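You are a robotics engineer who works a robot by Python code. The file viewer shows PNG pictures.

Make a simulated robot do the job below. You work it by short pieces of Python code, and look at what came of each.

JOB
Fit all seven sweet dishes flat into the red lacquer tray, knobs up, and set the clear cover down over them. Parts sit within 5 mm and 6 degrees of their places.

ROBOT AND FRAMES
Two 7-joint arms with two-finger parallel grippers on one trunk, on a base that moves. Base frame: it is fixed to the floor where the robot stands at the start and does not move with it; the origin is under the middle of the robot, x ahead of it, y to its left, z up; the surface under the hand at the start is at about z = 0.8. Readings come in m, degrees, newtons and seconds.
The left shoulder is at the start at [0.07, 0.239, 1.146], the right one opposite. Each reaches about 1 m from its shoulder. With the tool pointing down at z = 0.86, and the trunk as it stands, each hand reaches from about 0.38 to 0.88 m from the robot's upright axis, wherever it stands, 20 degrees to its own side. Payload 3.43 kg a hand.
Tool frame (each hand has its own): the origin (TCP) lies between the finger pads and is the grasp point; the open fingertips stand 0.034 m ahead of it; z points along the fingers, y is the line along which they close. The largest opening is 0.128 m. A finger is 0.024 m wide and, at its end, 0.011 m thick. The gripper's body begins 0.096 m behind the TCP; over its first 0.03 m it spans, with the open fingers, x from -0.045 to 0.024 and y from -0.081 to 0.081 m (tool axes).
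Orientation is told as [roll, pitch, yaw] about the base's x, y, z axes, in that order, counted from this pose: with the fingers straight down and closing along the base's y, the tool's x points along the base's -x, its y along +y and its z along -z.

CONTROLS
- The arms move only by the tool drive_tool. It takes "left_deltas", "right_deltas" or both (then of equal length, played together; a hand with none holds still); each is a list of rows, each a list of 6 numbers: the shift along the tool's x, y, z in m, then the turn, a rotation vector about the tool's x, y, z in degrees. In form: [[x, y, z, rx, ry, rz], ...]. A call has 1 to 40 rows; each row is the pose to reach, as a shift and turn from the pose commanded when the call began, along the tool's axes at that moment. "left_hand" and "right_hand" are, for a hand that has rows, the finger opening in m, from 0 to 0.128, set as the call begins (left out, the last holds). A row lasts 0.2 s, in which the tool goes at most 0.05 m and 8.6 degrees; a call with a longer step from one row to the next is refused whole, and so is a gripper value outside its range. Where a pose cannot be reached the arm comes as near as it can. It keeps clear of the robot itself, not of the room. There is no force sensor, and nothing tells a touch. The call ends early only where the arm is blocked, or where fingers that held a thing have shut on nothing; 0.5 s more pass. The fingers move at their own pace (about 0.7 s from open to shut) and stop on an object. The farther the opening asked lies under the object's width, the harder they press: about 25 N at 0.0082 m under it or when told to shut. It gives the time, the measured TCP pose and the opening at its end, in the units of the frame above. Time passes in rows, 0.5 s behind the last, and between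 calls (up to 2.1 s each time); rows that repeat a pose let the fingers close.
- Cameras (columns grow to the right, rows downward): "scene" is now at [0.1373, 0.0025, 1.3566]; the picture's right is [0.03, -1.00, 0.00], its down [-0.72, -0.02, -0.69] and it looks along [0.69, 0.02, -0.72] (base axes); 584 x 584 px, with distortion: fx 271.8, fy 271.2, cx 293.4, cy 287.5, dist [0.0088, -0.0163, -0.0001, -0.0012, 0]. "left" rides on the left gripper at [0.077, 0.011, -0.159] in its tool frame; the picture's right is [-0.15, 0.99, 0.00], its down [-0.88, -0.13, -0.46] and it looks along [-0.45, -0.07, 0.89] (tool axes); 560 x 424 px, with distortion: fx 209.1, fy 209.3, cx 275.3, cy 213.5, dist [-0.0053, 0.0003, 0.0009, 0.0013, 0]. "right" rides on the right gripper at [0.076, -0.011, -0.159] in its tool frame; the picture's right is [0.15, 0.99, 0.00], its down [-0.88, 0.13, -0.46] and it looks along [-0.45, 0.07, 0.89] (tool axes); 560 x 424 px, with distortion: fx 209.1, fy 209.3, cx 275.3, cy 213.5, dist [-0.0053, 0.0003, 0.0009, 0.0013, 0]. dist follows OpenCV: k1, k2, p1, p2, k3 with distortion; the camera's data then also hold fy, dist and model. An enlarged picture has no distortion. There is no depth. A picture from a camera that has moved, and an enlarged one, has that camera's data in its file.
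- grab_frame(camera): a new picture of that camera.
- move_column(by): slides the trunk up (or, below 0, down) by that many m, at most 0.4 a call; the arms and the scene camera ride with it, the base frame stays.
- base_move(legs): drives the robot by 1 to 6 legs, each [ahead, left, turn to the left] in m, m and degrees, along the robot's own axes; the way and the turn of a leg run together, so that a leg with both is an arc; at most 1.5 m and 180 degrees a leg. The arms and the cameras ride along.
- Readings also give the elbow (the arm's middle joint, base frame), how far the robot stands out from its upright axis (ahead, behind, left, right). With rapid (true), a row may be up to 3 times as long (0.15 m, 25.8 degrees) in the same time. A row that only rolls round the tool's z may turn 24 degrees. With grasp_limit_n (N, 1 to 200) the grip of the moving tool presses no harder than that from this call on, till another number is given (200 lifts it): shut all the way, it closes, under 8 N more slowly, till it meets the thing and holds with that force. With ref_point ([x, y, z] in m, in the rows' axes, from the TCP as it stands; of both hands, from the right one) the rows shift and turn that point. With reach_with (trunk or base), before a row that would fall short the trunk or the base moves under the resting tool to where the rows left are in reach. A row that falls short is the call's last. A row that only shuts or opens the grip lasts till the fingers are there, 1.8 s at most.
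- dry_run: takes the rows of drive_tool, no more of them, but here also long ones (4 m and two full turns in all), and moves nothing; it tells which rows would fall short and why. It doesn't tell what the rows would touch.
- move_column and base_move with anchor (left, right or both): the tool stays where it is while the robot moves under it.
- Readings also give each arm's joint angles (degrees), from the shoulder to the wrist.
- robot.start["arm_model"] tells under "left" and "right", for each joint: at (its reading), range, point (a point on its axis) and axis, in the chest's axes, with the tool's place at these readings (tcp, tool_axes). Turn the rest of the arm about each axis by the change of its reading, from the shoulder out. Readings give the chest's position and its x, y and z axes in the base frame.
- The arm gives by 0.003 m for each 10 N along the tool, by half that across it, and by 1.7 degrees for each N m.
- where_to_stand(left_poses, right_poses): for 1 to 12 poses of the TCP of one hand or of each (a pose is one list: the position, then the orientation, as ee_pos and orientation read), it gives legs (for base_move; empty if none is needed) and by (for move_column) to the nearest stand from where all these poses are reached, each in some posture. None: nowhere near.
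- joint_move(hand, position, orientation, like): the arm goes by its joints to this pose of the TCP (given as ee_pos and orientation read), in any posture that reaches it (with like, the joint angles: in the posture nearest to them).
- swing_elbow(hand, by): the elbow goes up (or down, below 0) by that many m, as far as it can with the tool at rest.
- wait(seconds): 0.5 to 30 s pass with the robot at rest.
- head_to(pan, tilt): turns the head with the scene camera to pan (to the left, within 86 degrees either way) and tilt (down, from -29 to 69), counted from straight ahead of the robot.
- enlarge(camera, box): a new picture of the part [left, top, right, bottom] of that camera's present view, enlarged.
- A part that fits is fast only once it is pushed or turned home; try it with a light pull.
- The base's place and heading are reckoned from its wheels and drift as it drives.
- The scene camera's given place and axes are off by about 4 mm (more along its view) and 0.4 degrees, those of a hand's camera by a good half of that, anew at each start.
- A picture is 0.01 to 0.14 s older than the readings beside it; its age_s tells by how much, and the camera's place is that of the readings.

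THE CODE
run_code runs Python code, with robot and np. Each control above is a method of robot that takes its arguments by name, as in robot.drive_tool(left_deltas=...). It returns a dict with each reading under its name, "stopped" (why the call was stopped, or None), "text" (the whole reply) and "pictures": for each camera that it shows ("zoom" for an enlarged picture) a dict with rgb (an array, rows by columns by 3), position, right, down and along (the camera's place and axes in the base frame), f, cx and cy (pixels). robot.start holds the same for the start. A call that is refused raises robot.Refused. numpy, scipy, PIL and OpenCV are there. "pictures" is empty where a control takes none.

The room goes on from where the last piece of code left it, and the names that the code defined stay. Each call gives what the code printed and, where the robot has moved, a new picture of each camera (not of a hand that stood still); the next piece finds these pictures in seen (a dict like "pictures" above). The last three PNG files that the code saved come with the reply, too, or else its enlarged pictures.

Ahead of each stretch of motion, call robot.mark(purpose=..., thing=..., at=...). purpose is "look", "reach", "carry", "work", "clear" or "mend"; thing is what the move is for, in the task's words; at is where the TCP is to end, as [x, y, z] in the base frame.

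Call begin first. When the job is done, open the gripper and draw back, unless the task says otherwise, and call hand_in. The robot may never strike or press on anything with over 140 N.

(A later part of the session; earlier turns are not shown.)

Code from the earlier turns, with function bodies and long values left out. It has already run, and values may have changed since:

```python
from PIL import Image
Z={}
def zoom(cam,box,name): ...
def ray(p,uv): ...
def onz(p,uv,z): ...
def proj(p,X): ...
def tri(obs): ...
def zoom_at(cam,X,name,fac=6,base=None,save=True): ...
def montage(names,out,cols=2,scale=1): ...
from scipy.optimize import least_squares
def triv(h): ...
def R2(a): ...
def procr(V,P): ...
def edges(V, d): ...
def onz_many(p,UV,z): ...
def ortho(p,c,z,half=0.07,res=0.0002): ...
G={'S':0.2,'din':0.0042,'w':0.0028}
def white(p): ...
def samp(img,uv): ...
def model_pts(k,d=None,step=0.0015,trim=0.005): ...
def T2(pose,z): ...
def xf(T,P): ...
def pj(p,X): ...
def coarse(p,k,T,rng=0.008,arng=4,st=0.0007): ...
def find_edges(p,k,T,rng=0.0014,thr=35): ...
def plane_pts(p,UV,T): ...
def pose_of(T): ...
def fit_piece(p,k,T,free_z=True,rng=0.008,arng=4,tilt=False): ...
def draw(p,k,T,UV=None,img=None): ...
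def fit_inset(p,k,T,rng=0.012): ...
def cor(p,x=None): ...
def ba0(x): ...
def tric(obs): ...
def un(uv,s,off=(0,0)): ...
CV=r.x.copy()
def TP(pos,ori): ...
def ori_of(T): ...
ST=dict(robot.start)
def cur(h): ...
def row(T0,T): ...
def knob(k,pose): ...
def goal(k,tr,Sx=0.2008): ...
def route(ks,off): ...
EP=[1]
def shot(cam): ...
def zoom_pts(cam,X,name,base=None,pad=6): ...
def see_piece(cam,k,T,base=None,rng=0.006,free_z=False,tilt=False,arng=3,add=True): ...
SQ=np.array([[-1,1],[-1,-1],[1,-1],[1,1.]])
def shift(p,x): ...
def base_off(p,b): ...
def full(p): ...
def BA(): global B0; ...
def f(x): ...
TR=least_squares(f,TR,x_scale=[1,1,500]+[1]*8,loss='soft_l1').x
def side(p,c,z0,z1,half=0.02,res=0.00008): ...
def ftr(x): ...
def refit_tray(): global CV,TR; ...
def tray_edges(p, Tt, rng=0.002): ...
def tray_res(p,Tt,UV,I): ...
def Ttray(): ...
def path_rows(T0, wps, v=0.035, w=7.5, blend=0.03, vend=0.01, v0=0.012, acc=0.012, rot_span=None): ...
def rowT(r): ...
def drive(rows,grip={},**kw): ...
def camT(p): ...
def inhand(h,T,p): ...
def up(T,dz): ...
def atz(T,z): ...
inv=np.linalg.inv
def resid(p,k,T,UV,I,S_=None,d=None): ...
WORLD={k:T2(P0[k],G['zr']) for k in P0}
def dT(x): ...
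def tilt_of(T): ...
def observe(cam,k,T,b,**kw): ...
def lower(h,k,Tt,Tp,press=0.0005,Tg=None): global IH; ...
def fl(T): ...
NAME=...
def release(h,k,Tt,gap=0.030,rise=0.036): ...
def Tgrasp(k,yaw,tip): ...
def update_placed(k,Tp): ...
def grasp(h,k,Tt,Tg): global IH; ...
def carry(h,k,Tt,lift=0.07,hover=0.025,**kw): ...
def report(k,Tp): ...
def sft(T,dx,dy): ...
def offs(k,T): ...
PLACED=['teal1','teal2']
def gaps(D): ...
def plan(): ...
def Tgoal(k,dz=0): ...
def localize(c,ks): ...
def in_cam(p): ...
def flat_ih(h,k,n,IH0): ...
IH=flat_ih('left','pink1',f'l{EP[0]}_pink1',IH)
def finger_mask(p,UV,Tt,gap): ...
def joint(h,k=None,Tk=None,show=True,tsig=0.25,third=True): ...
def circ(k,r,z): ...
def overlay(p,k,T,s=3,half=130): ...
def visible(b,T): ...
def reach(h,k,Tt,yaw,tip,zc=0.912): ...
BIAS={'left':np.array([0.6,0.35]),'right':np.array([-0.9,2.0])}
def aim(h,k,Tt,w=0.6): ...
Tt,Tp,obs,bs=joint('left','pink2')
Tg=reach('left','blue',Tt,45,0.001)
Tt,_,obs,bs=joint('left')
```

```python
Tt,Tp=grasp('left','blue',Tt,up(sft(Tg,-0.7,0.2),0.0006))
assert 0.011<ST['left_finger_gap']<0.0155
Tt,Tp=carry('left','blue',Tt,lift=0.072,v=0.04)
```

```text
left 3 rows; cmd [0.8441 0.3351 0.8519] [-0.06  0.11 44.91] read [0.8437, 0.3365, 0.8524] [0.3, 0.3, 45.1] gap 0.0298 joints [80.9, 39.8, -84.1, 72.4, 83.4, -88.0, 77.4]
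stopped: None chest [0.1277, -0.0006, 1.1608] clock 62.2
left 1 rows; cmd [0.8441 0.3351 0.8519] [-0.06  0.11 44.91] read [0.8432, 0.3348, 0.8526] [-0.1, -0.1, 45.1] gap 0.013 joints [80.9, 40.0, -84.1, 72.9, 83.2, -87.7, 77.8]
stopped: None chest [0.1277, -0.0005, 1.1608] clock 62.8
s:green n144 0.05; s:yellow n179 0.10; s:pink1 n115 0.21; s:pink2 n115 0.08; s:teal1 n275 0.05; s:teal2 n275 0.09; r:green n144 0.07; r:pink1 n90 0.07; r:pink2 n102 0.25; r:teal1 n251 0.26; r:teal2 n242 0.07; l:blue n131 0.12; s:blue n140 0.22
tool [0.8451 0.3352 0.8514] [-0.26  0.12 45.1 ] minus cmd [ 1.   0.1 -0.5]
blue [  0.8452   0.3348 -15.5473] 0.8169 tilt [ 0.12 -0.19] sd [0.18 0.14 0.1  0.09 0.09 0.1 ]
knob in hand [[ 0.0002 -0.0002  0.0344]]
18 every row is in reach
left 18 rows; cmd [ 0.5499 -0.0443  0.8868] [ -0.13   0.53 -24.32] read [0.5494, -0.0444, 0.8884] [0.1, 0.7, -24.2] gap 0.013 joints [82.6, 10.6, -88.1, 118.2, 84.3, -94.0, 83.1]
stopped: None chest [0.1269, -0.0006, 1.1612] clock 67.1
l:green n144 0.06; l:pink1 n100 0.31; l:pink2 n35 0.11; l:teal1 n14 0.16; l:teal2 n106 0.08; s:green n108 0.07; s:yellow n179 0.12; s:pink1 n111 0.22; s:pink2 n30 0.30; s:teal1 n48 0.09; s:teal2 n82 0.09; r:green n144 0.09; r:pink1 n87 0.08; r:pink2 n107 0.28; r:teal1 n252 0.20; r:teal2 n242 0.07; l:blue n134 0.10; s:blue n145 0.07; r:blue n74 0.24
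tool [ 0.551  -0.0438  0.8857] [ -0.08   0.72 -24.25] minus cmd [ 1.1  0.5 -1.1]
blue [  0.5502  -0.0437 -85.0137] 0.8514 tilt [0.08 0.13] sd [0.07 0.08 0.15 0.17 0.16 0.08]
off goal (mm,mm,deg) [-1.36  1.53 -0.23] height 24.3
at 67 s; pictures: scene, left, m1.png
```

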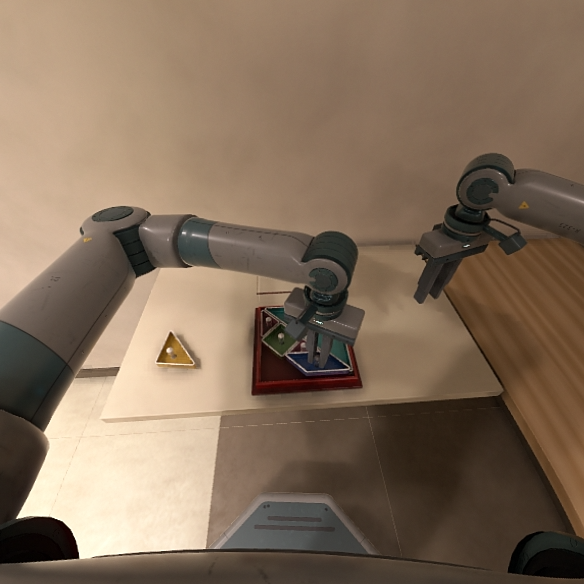

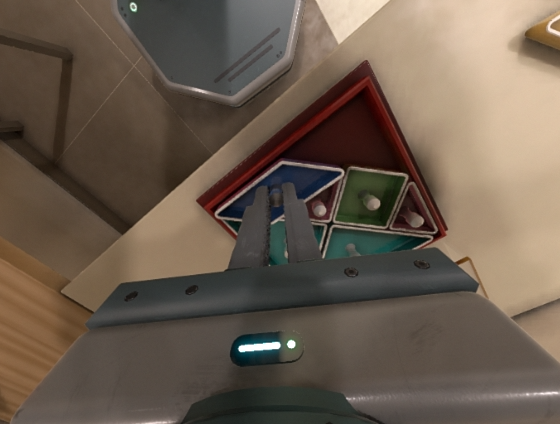

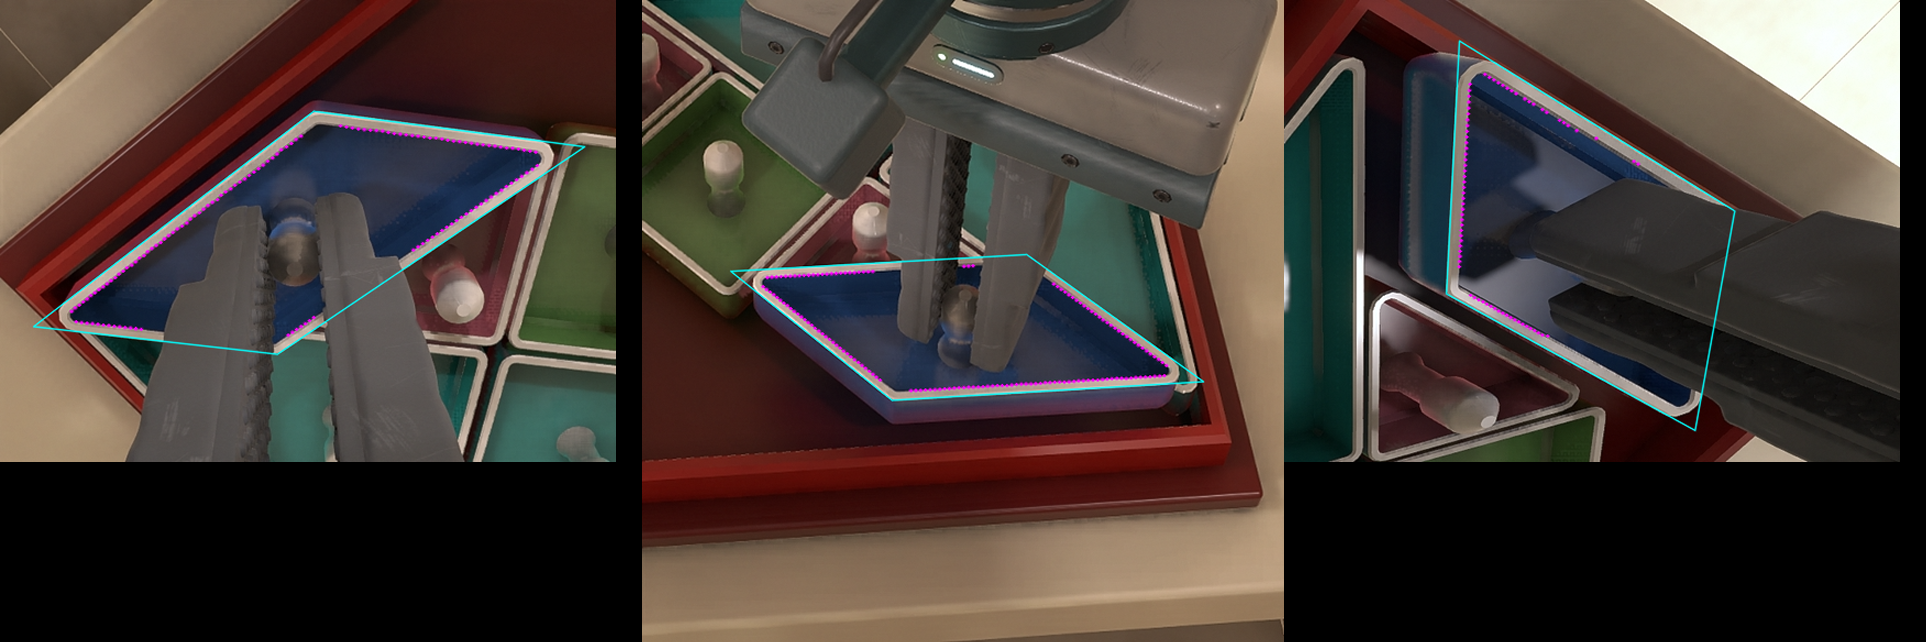

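```python
def lower(h,k,Tt,Tp,press=0.0005,Tg=None):
    global IH
    IH=inv(Tt)@Tp;Tg=Tgoal(k) if Tg is None else Tg
    zs=[0.022,0.018,0.011,0.004,-press]
    return drive({h:[row(Tt,up(Tg,z)@inv(IH)) for z in zs]})
lower('left','blue',Tt,Tp,press=0.0012,Tg=sft(aim('left','blue',Tt),0,-0.2))
Tt,Tp,obs,bs=joint('left','blue');report('blue',Tp)
```

```text
aim shift [0.14 0.11]
left 5 rows; cmd [ 0.5514 -0.046   0.8613] [ -0.16   0.38 -24.09] read [0.5516, -0.0473, 0.8637] [0.0, 0.7, -24.2] gap 0.013 joints [80.6, 10.5, -89.9, 117.2, 81.4, -92.9, 82.3]
stopped: None chest [0.1267, -0.0005, 1.1614] clock 68.4
l:green n144 0.05; l:pink1 n87 0.23; l:pink2 n67 0.07; l:teal1 n36 0.05; s:green n112 0.09; s:yellow n178 0.13; s:pink1 n114 0.24; s:pink2 n49 0.13; s:teal1 n64 0.06; s:teal2 n87 0.10; r:green n143 0.07; r:pink1 n87 0.08; r:pink2 n105 0.27; r:teal1 n242 0.13; r:teal2 n242 0.08; l:blue n134 0.10; s:blue n145 0.07; r:blue n93 0.35
tool [ 0.5529 -0.0461  0.8612] [ -0.07   0.74 -24.23] minus cmd [ 1.5 -0.1 -0. ]
blue [  0.5521  -0.0459 -85.0171] 0.827 tilt [-0.02  0.08] sd [0.06 0.08 0.15 0.18 0.16 0.08]
off goal (mm,mm,deg) [ 0.56 -0.72 -0.24] height -0.1
at 68 s; pictures: scene, left, m1.png
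```

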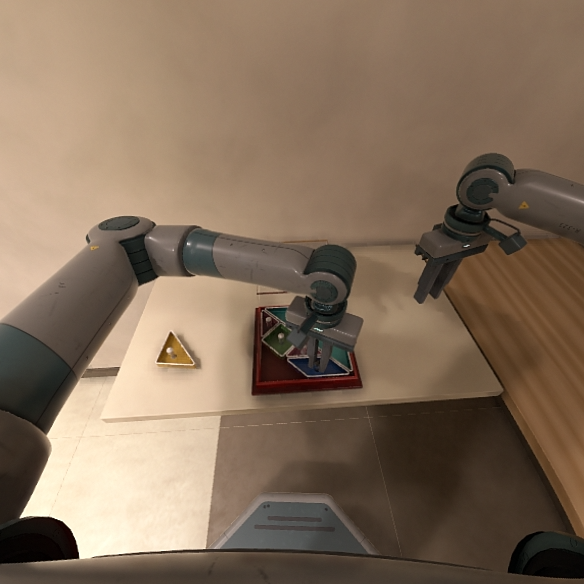

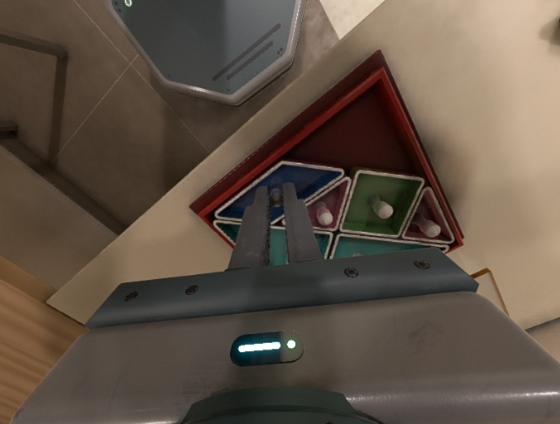

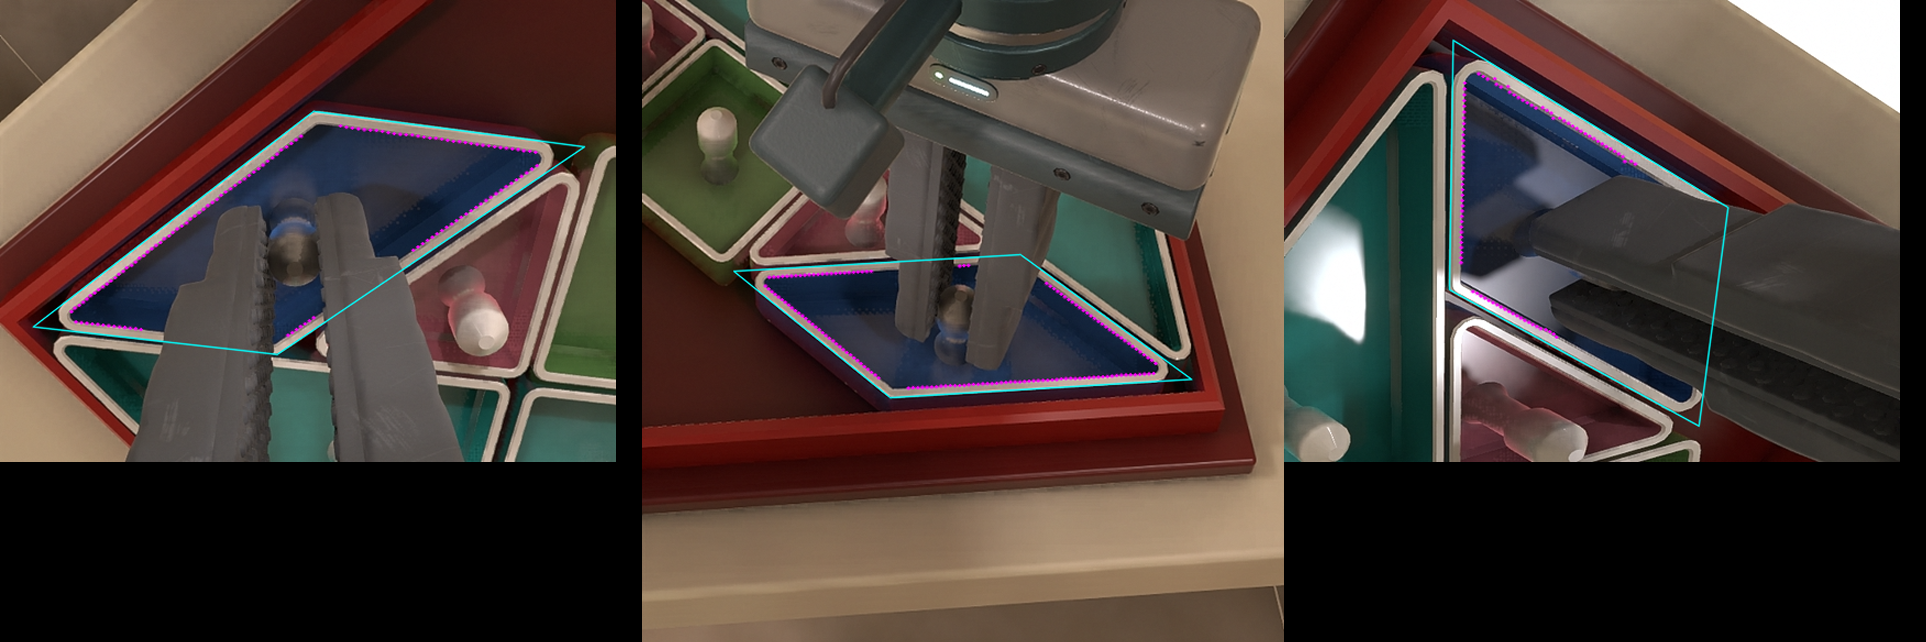

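```python
BIAS['left']=np.array([1.0,0.2])
Tt=release('left','blue',Tt);WORLD['blue']=T2(pose_of(Tp),G['zt'])
Tg=reach('left','yellow',Tt,-10,0.0005)
update_placed('blue',Tp);PLACED.append('blue');plan()
Tt,_,obs,bs=joint('left');print('want',fl(up(Tg,0.028)))
```

```text
left 4 rows; cmd [ 0.5512 -0.0458  0.8973] [ -0.16   0.38 -24.09] read [0.5512, -0.0472, 0.898] [-0.4, 0.5, -24.2] gap 0.0299 joints [83.2, 10.5, -86.9, 118.1, 85.3, -94.4, 83.0]
stopped: None chest [0.1269, -0.0007, 1.1612] clock 70.0
12 every row is in reach
left 12 rows; cmd [0.5804 0.2894 0.8782] [-0.17 -0.33 -9.86] read [0.5802, 0.2883, 0.8795] [-0.4, -0.1, -9.9] gap 0.0299 joints [78.8, 60.2, -84.0, 130.3, 83.2, -90.3, 59.8]
stopped: None chest [0.1254, -0.0006, 1.1608] clock 73.6
blue placed, off by [ 1.85  0.27 -0.02] [34 54 34 54]
{'teal1': [-1.0, -1.5], 'teal2': [1.5, 0.5], 'yellow': [-0.7, 0.7], 'blue': [1.5, 0.3], 'pink2': [0.7, 0.8], 'green': [0.8, 1.3], 'pink1': [1.0, 1.5]}
{'teal1-teal2': 4.4, 'pink1-teal2': 2.4, 'green-teal2': 2.4, 'pink2-teal1': 1.8, 'blue-teal1': 0.8, 'green-pink1': 1.6, 'pink2-green': 1.7, 'blue-pink2': 0.5, 'yellow-green': 1.9, 'yellow-blue': 3.1, 'teal1-wall(0, -1)': 0.3, 'teal2-wall(1, 0)': 0.3, 'pink1-wall(0, 1)': 0.3, 'yellow-wall(0, 1)': 1.1, 'yellow-wall(-1, 0)': 1.1, 'blue-wall(-1, 0)': 3.3}
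l:blue n103 0.19; l:green n121 0.09; l:yellow n108 0.10; l:pink2 n102 0.06; l:teal1 n131 0.10; s:blue n176 0.07; s:green n144 0.06; s:yellow n115 0.25; s:pink1 n115 0.22; s:pink2 n115 0.10; s:teal1 n275 0.06; s:teal2 n275 0.08
tool [0.5826 0.2891 0.8772] [ -0.36   0.02 -10.08] minus cmd [ 2.2 -0.3 -1. ]
want [0.5829, 0.2892, 0.8794]
at 74 s; pictures: scene, left, m1.png
```

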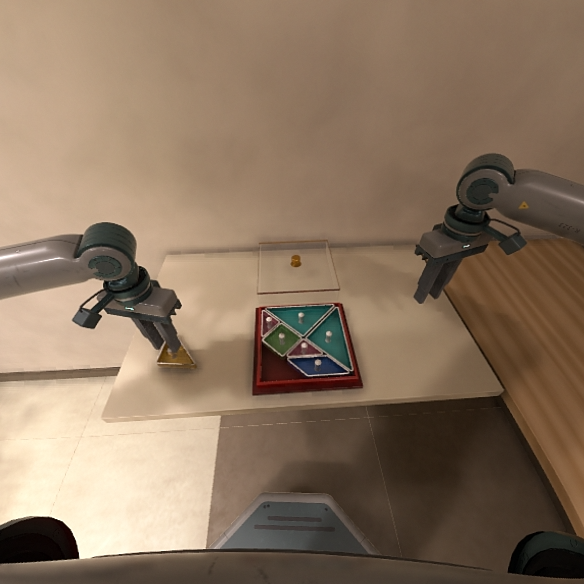

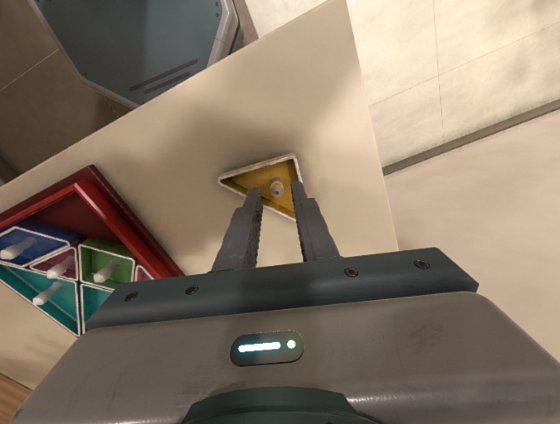

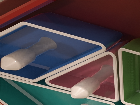

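```python
def check_all(ks,cams):
    bs={c:shot(c) for c in cams}
    for k in ks:
        ob=[]
        for c in cams:
            if not visible(bs[c],WORLD[k]): continue
            try: ob.append(observe(c,k,WORLD[k],bs[c]))
            except Exception: pass
        T=WORLD[k]
        for it in range(3):
            for o in ob: o[2],o[3]=find_edges(full(o[0]),k,T,0.0014 if it==0 else 0.0007,thr=25)
            x=least_squares(lambda x:np.concatenate([x*0.3]+[resid(full(q),k,T@dT(x),UV,I)/.35 for q,_,UV,I,_ in ob if len(I)>8]),np.zeros(6),loss='cauchy').x;T=T@dT(x)
        print(k,'offset from ideal place',offs(k,T).round(1),'turn',((pose_of(T)[2]-goal(k,TR)[2]+180)%360-180).round(2),'height',round((T[2,3]-G['zt'])*1e3,1),'tilt',tilt_of(T),[(o[0]['cam'][0],len(o[3])) for o in ob])
localize('right',['teal1','teal2','green','pink1'])
check_all(PLACED,['scene','left','right'])
q=zoom_pts('scene',xf(Ttray(),SQ*.115),f's{EP[0]}_tray')
p=full(q);UV,I=tray_edges(p,Ttray(),0.002);e=tray_res(p,Ttray(),UV,I)
print([(int((I==i).sum()),round(float(np.median(e[I==i])),2) if (I==i).any() else None) for i in range(4)])
Image.fromarray(ortho(p,TR[:2],0.826,0.125,0.00022)).save('m1.png')
```

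```text
right [ 1.68  2.23  0.71 -0.11  0.02 -0.05] [('teal1', 275, np.float64(0.27)), ('teal2', 244, np.float64(0.1)), ('green', 144, np.float64(0.05)), ('pink1', 91, np.float64(0.08))]
teal1 offset from ideal place [-0.9 -1.5] turn 0.11 height 0.0 tilt [ 0.05 -0.02] [('s', 275), ('l', 159), ('r', 275)]
teal2 offset from ideal place [1.5 0.4] turn -0.06 height 0.0 tilt [-0.07 -0.08] [('s', 275), ('r', 243)]
pink1 offset from ideal place [1.  1.7] turn 0.16 height 0.3 tilt [ 1.49 -0.28] [('s', 114), ('r', 91)]
green offset from ideal place [0.8 1.3] turn -0.21 height 0.0 tilt [-0.02 -0.06] [('s', 144), ('l', 121), ('r', 144)]
pink2 offset from ideal place [0.7 0.7] turn 0.03 height -0.1 tilt [ 0.01 -0.07] [('s', 115), ('l', 103), ('r', 104)]
blue offset from ideal place [1.6 0.2] turn 0.05 height -0.2 tilt [ 0.03 -0.06] [('s', 176), ('l', 116), ('r', 176)]
[(12, 0.38), (130, 0.15), (130, -0.2), (121, 0.1)]
at 74 s; pictures: m1.png
```

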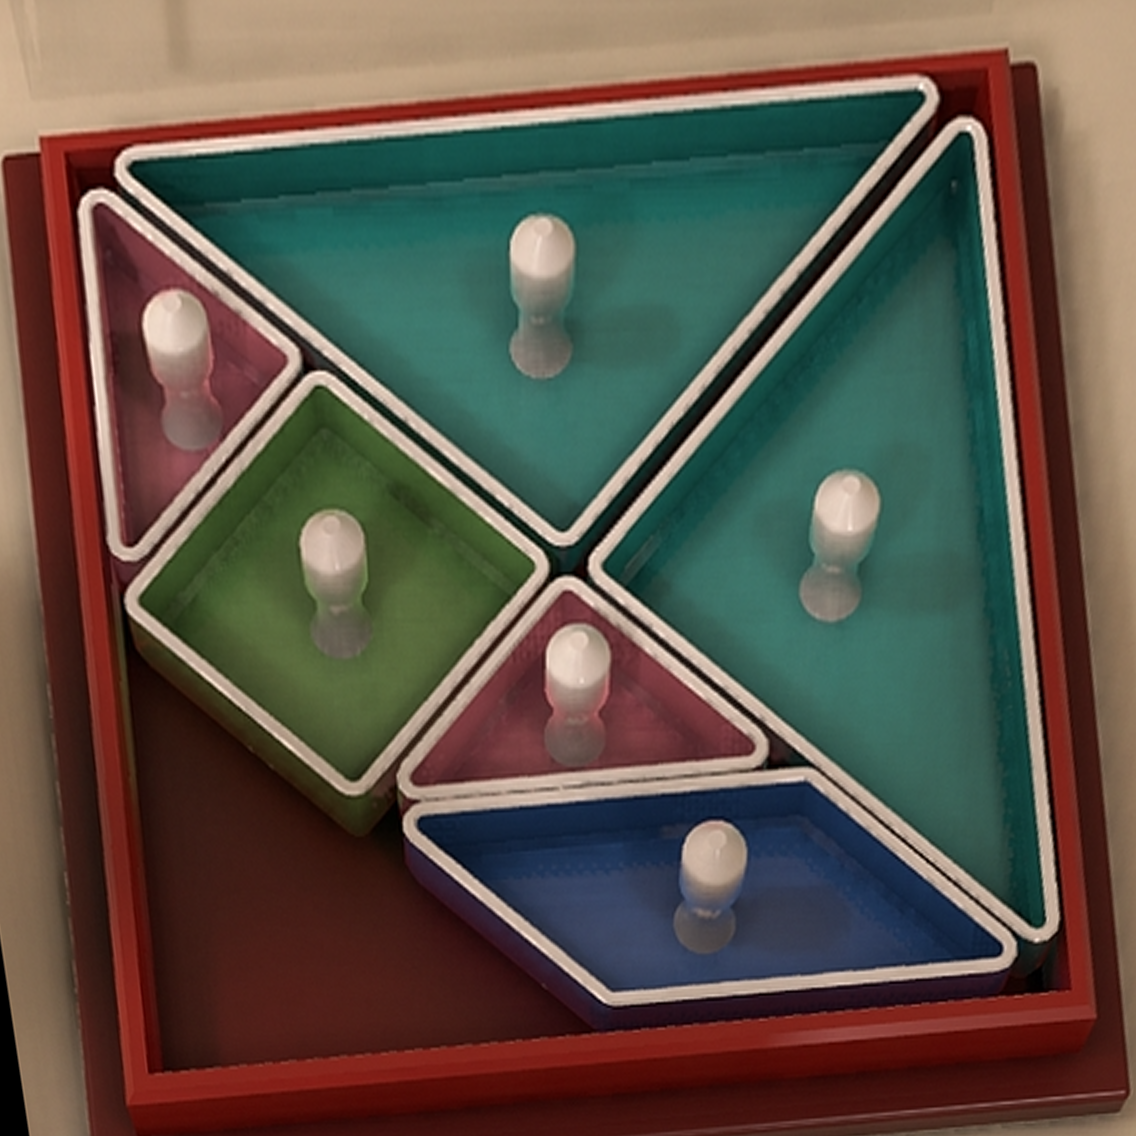

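```python
Tt,Tp=grasp('left','yellow',Tt,sft(Tg,0.6,-0.2))
assert 0.011<ST['left_finger_gap']<0.0155
Tt,Tp=carry('left','yellow',Tt,lift=0.066)
```

```text
left 3 rows; cmd [0.5815 0.2894 0.8524] [ 0.19 -0.34 -9.78] read [0.5808, 0.2881, 0.855] [0.3, -0.5, -10.0] gap 0.0299 joints [77.1, 59.7, -86.5, 129.9, 79.4, -88.3, 60.1]
stopped: None chest [0.1255, -0.0007, 1.1608] clock 74.5
left 1 rows; cmd [0.5815 0.2894 0.8524] [ 0.19 -0.34 -9.78] read [0.5807, 0.288, 0.8545] [0.3, -0.5, -10.0] gap 0.013 joints [77.0, 59.8, -86.4, 129.8, 79.3, -88.2, 60.0]
stopped: None chest [0.1253, -0.0008, 1.1609] clock 75.0
l:green n87 0.06; l:pink2 n82 0.05; s:blue n176 0.06; s:green n144 0.06; s:pink1 n115 0.19; s:pink2 n115 0.09; s:teal1 n275 0.06; s:teal2 n275 0.08; r:blue n176 0.11; r:green n144 0.06; r:pink1 n92 0.09; r:pink2 n102 0.25; r:teal1 n263 0.28; r:teal2 n243 0.08; l:yellow n96 0.19; s:yellow n90 0.18
tool [0.5833 0.2885 0.8518] [  0.31  -0.31 -10.06] minus cmd [ 1.8 -0.8 -0.6]
yellow [  0.5868   0.2846 133.1505] 0.8169 tilt [-0.01 -0.  ] sd [0.1  0.13 0.1  0.1  0.1  0.09]
knob in hand [[ 0.0006 -0.0001  0.0349]]
12 every row is in reach
left 12 rows; cmd [0.5465 0.051  0.8881] [ 0.2  -0.32 -2.71] read [0.5457, 0.0511, 0.8882] [0.1, 0.0, -2.7] gap 0.013 joints [81.5, 24.1, -86.6, 129.0, 83.6, -94.9, 101.7]
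stopped: None chest [0.1272, -0.0011, 1.161] clock 78.7
l:blue n131 0.10; l:pink2 n57 0.13; l:teal1 n144 0.07; s:blue n145 0.07; s:green n35 0.07; s:pink2 n114 0.10; s:teal1 n275 0.06; s:teal2 n127 0.11; r:blue n176 0.14; r:green n144 0.08; r:pink1 n93 0.08; r:pink2 n107 0.24; r:teal1 n275 0.09; r:teal2 n243 0.07; l:yellow n89 0.09; s:yellow n103 0.13; r:yellow n119 0.20
tool [0.5471 0.0515 0.8871] [ 0.12  0.04 -2.7 ] minus cmd [ 0.6  0.5 -1. ]
yellow [  0.5509   0.0477 140.4844] 0.8521 tilt [-0.13  0.34] sd [0.06 0.1  0.09 0.08 0.18 0.06]
off goal (mm,mm,deg) [-0.25  0.94  0.27] height 25.0
at 79 s; pictures: scene, left, m1.png
```

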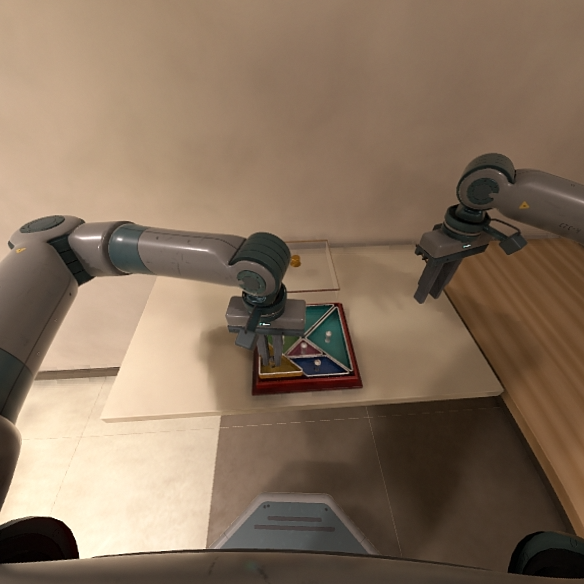

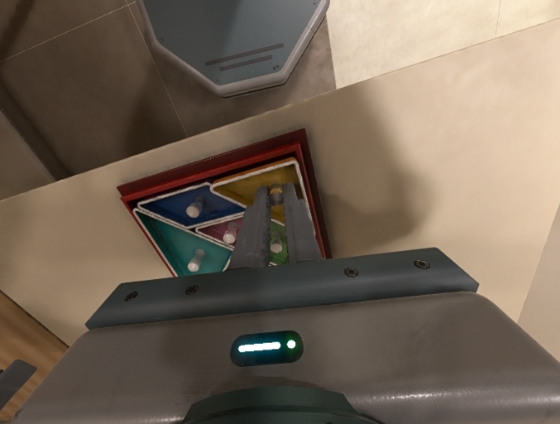

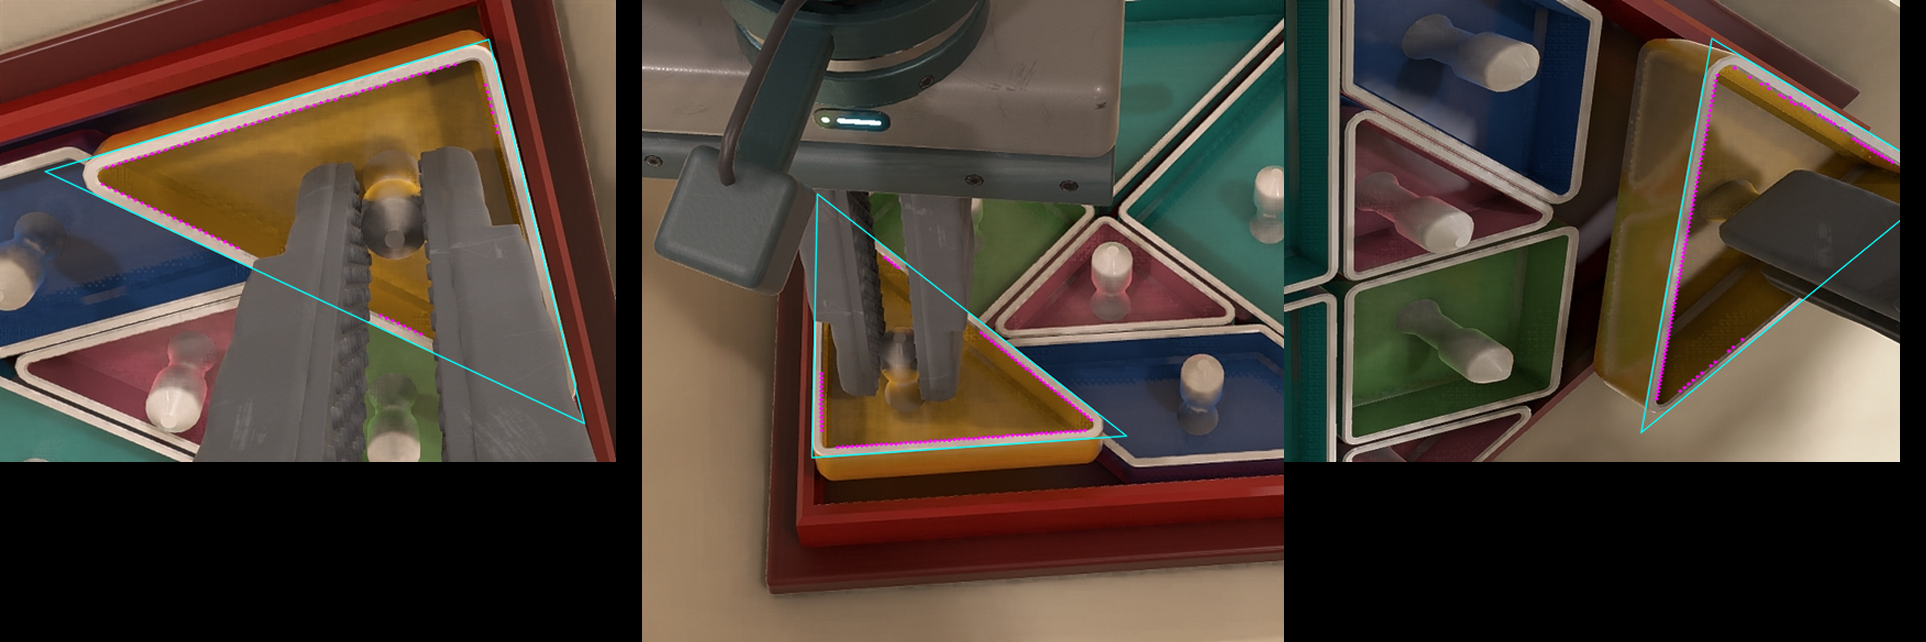

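```python
BIAS['left']=np.array([1.3,0.1])
lower('left','yellow',Tt,Tp,press=0.001,Tg=aim('left','yellow',Tt))
Tt,Tp,obs,bs=joint('left','yellow');report('yellow',Tp)
```

```text
aim shift [-0.42  0.25]
left 5 rows; cmd [0.5464 0.0502 0.8621] [ 0.35 -0.66 -2.98] read [0.5456, 0.0504, 0.8644] [0.3, -0.5, -2.7] gap 0.013 joints [79.9, 24.2, -89.4, 128.6, 80.0, -93.3, 101.4]
stopped: None chest [0.1271, -0.0012, 1.1607] clock 80.3
l:blue n157 0.10; l:pink2 n55 0.13; l:teal1 n129 0.07; s:blue n176 0.08; s:green n26 0.13; s:pink2 n102 0.10; s:teal1 n275 0.06; s:teal2 n157 0.10; r:blue n176 0.13; r:green n144 0.08; r:pink1 n95 0.08; r:pink2 n107 0.24; r:teal1 n275 0.09; r:teal2 n242 0.07; l:yellow n91 0.10; s:yellow n103 0.19; r:yellow n146 0.26
tool [0.5478 0.0513 0.8619] [ 0.23 -0.34 -2.73] minus cmd [ 1.4  1.  -0.3]
yellow [  0.5517   0.0476 140.4644] 0.827 tilt [ 0.02 -0.05] sd [0.06 0.1  0.09 0.08 0.19 0.06]
off goal (mm,mm,deg) [0.53 0.81 0.25] height -0.1
at 80 s; pictures: scene, left, m1.png
```

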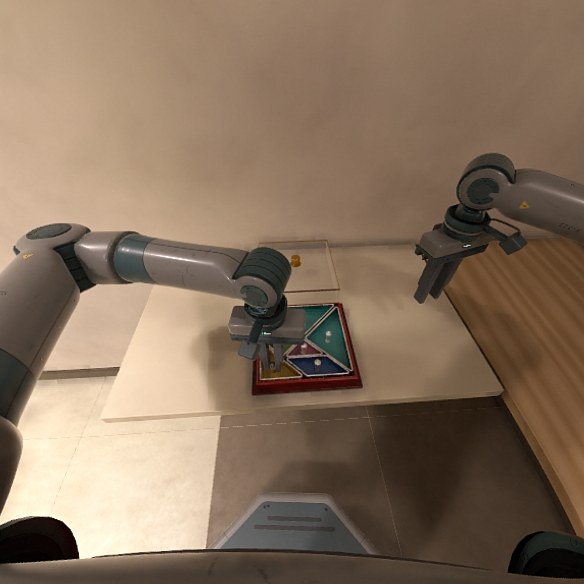

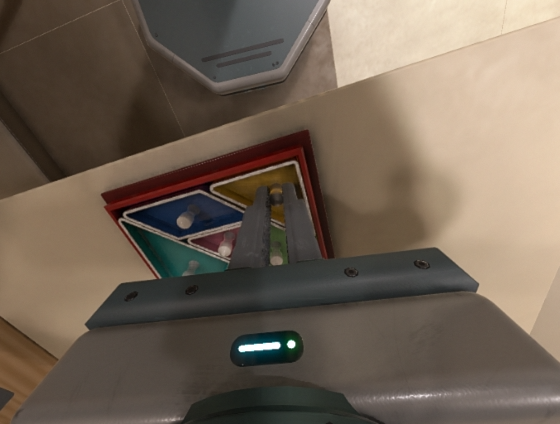

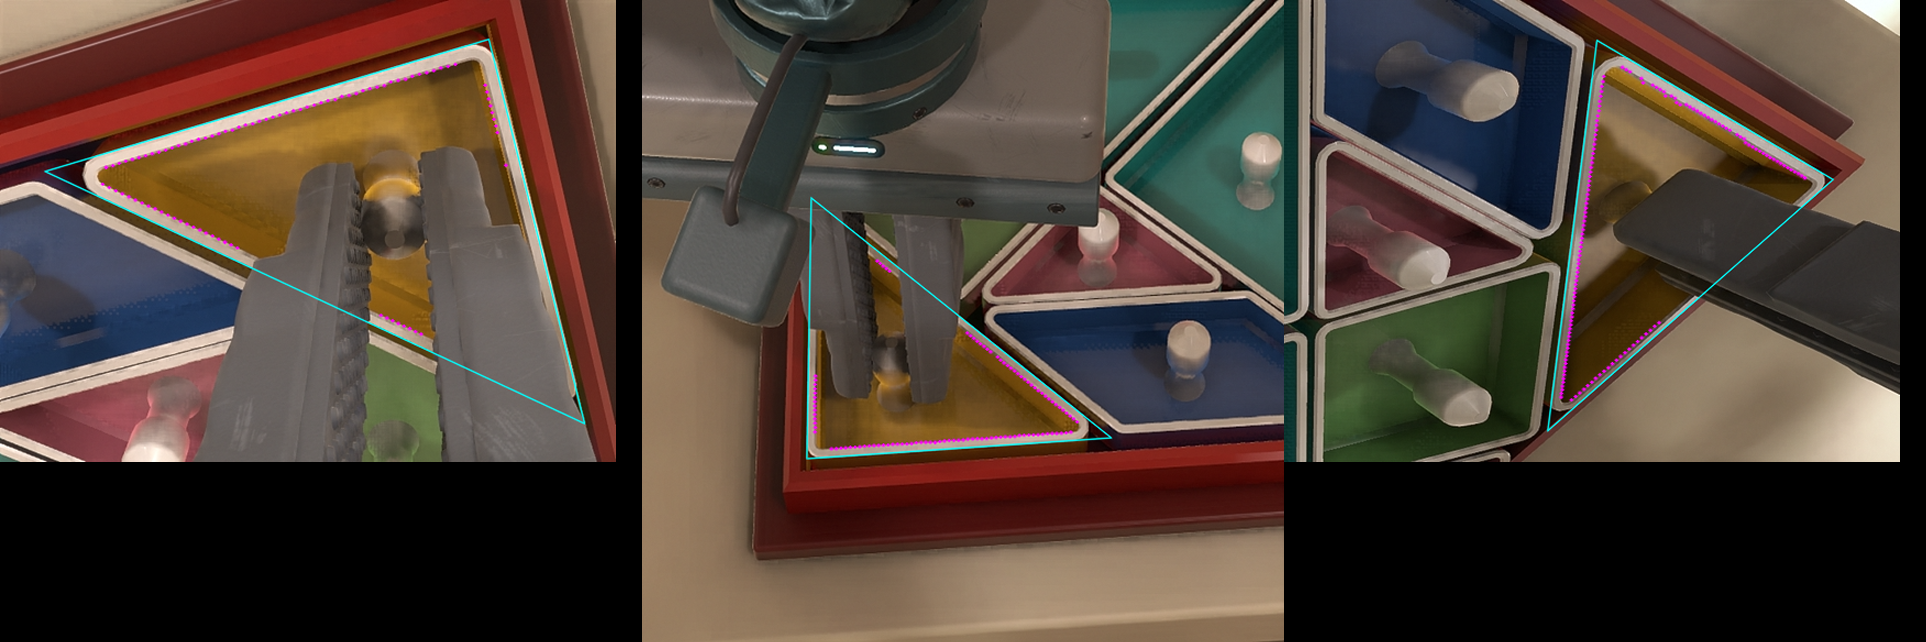

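```python
NAME['cover']='clear cover'
p=full(Z['l_cvNL'])
for uv,z in [((1410,296),0.84),((1350,299),0.7972),((1328,339),0.7972)]:
    X=onz(p,un(uv,1.6,(896,0)),z);print(R2(-CV[2])@(X[:2]-CV[:2]))
print('cover knob top',tri([(full(Z['l_cvknob']),un((352,308),1.6)),(full(Z['s0_cover']),un((719,574),2.5))]))
Tt=release('left','yellow',Tt);WORLD['yellow']=T2(pose_of(Tp),G['zt'])
Tg=TP([CV[0],CV[1],CV[4]+0.034+0.006],[0,0,5.2])
rows=path_rows(Tt,[atz(Tt,0.935),atz(Tg,0.94),up(Tg,0.03)],v=0.04)
d=robot.dry_run(left_deltas=rows)['text'];print(len(rows),d);assert d.startswith('every')
robot.mark(purpose='reach',thing='clear cover',at=fl(Tg))
drive({'left':rows},{'left':0.046})
update_placed('yellow',Tp);PLACED.append('yellow')
b=localize('scene',['teal1','teal2','green','pink2']);localize('right',['teal1','teal2','green','pink1'])
check_all(PLACED,['scene','right'])
q=zoom_pts('scene',xf(Ttray(),SQ*.115),f's{EP[0]}_tray',b)
Image.fromarray(ortho(full(q),TR[:2],0.826,0.125,0.00025)).save('m1.png')
montage([overlay(full(Z[f's{EP[0]}_pink1']),'pink1',WORLD['pink1']),overlay(full(Z[f'r{EP[0]}_pink1']),'pink1',WORLD['pink1'],2,200)],'m2.png',2)
```

```text
[-0.1129  0.112 ]
[-0.1136  0.1075]
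[-0.1094  0.1085]
cover knob top (array([0.873 , 0.0086, 0.8674]), [0.1, 0.1])
left 4 rows; cmd [0.5462 0.0502 0.8981] [ 0.35 -0.66 -2.98] read [0.5449, 0.0503, 0.9006] [0.3, -0.5, -3.2] gap 0.0299 joints [83.2, 23.9, -86.5, 129.5, 85.0, -94.9, 101.9]
stopped: None chest [0.1271, -0.0012, 1.1606] clock 81.9
12 every row is in reach
left 12 rows; cmd [0.8717 0.006  0.915 ] [ 0.07 -0.33  4.96] read [0.8722, 0.0046, 0.9164] [0.3, -0.4, 5.0] gap 0.0461 joints [87.2, 4.4, -84.4, 54.0, 83.9, -92.5, 54.3]
stopped: None chest [0.128, -0.0022, 1.1606] clock 84.8
yellow placed, off by [0.49 0.86 0.28] [52 76 52]
scene [ 0.28  0.71  0.31 -0.06  0.03 -0.03] [('teal1', 275, np.float64(0.06)), ('teal2', 275, np.float64(0.1)), ('green', 144, np.float64(0.07)), ('pink2', 115, np.float64(0.09))]
right [ 0.02  1.79  0.87 -0.14  0.03 -0.07] [('teal1', 275, np.float64(0.09)), ('teal2', 244, np.float64(0.07)), ('green', 144, np.float64(0.05)), ('pink1', 87, np.float64(0.09))]
teal1 offset from ideal place [-0.9 -1.4] turn 0.08 height -0.0 tilt [-0.05 -0.01] [('s', 275), ('r', 275)]
teal2 offset from ideal place [1.4 0.4] turn -0.05 height 0.1 tilt [-0.07 -0.07] [('s', 275), ('r', 243)]
pink1 offset from ideal place [0.9 1.6] turn 0.25 height 0.5 tilt [1.91 0.28] [('s', 114), ('r', 97)]
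green offset from ideal place [0.8 1.4] turn -0.22 height -0.0 tilt [ 0.09 -0.04] [('s', 144), ('r', 144)]
pink2 offset from ideal place [0.9 0.9] turn -0.0 height -0.2 tilt [-0.27 -0.4 ] [('s', 115), ('r', 108)]
blue offset from ideal place [1.4 0.3] turn -0.01 height 0.0 tilt [-0.06 -0.11] [('s', 176), ('r', 176)]
yellow offset from ideal place [0.1 1.6] turn 0.26 height -0.2 tilt [-0.03 -0.06] [('s', 180), ('r', 172)]
at 85 s; pictures: scene, left, m1.png, m2.png
```

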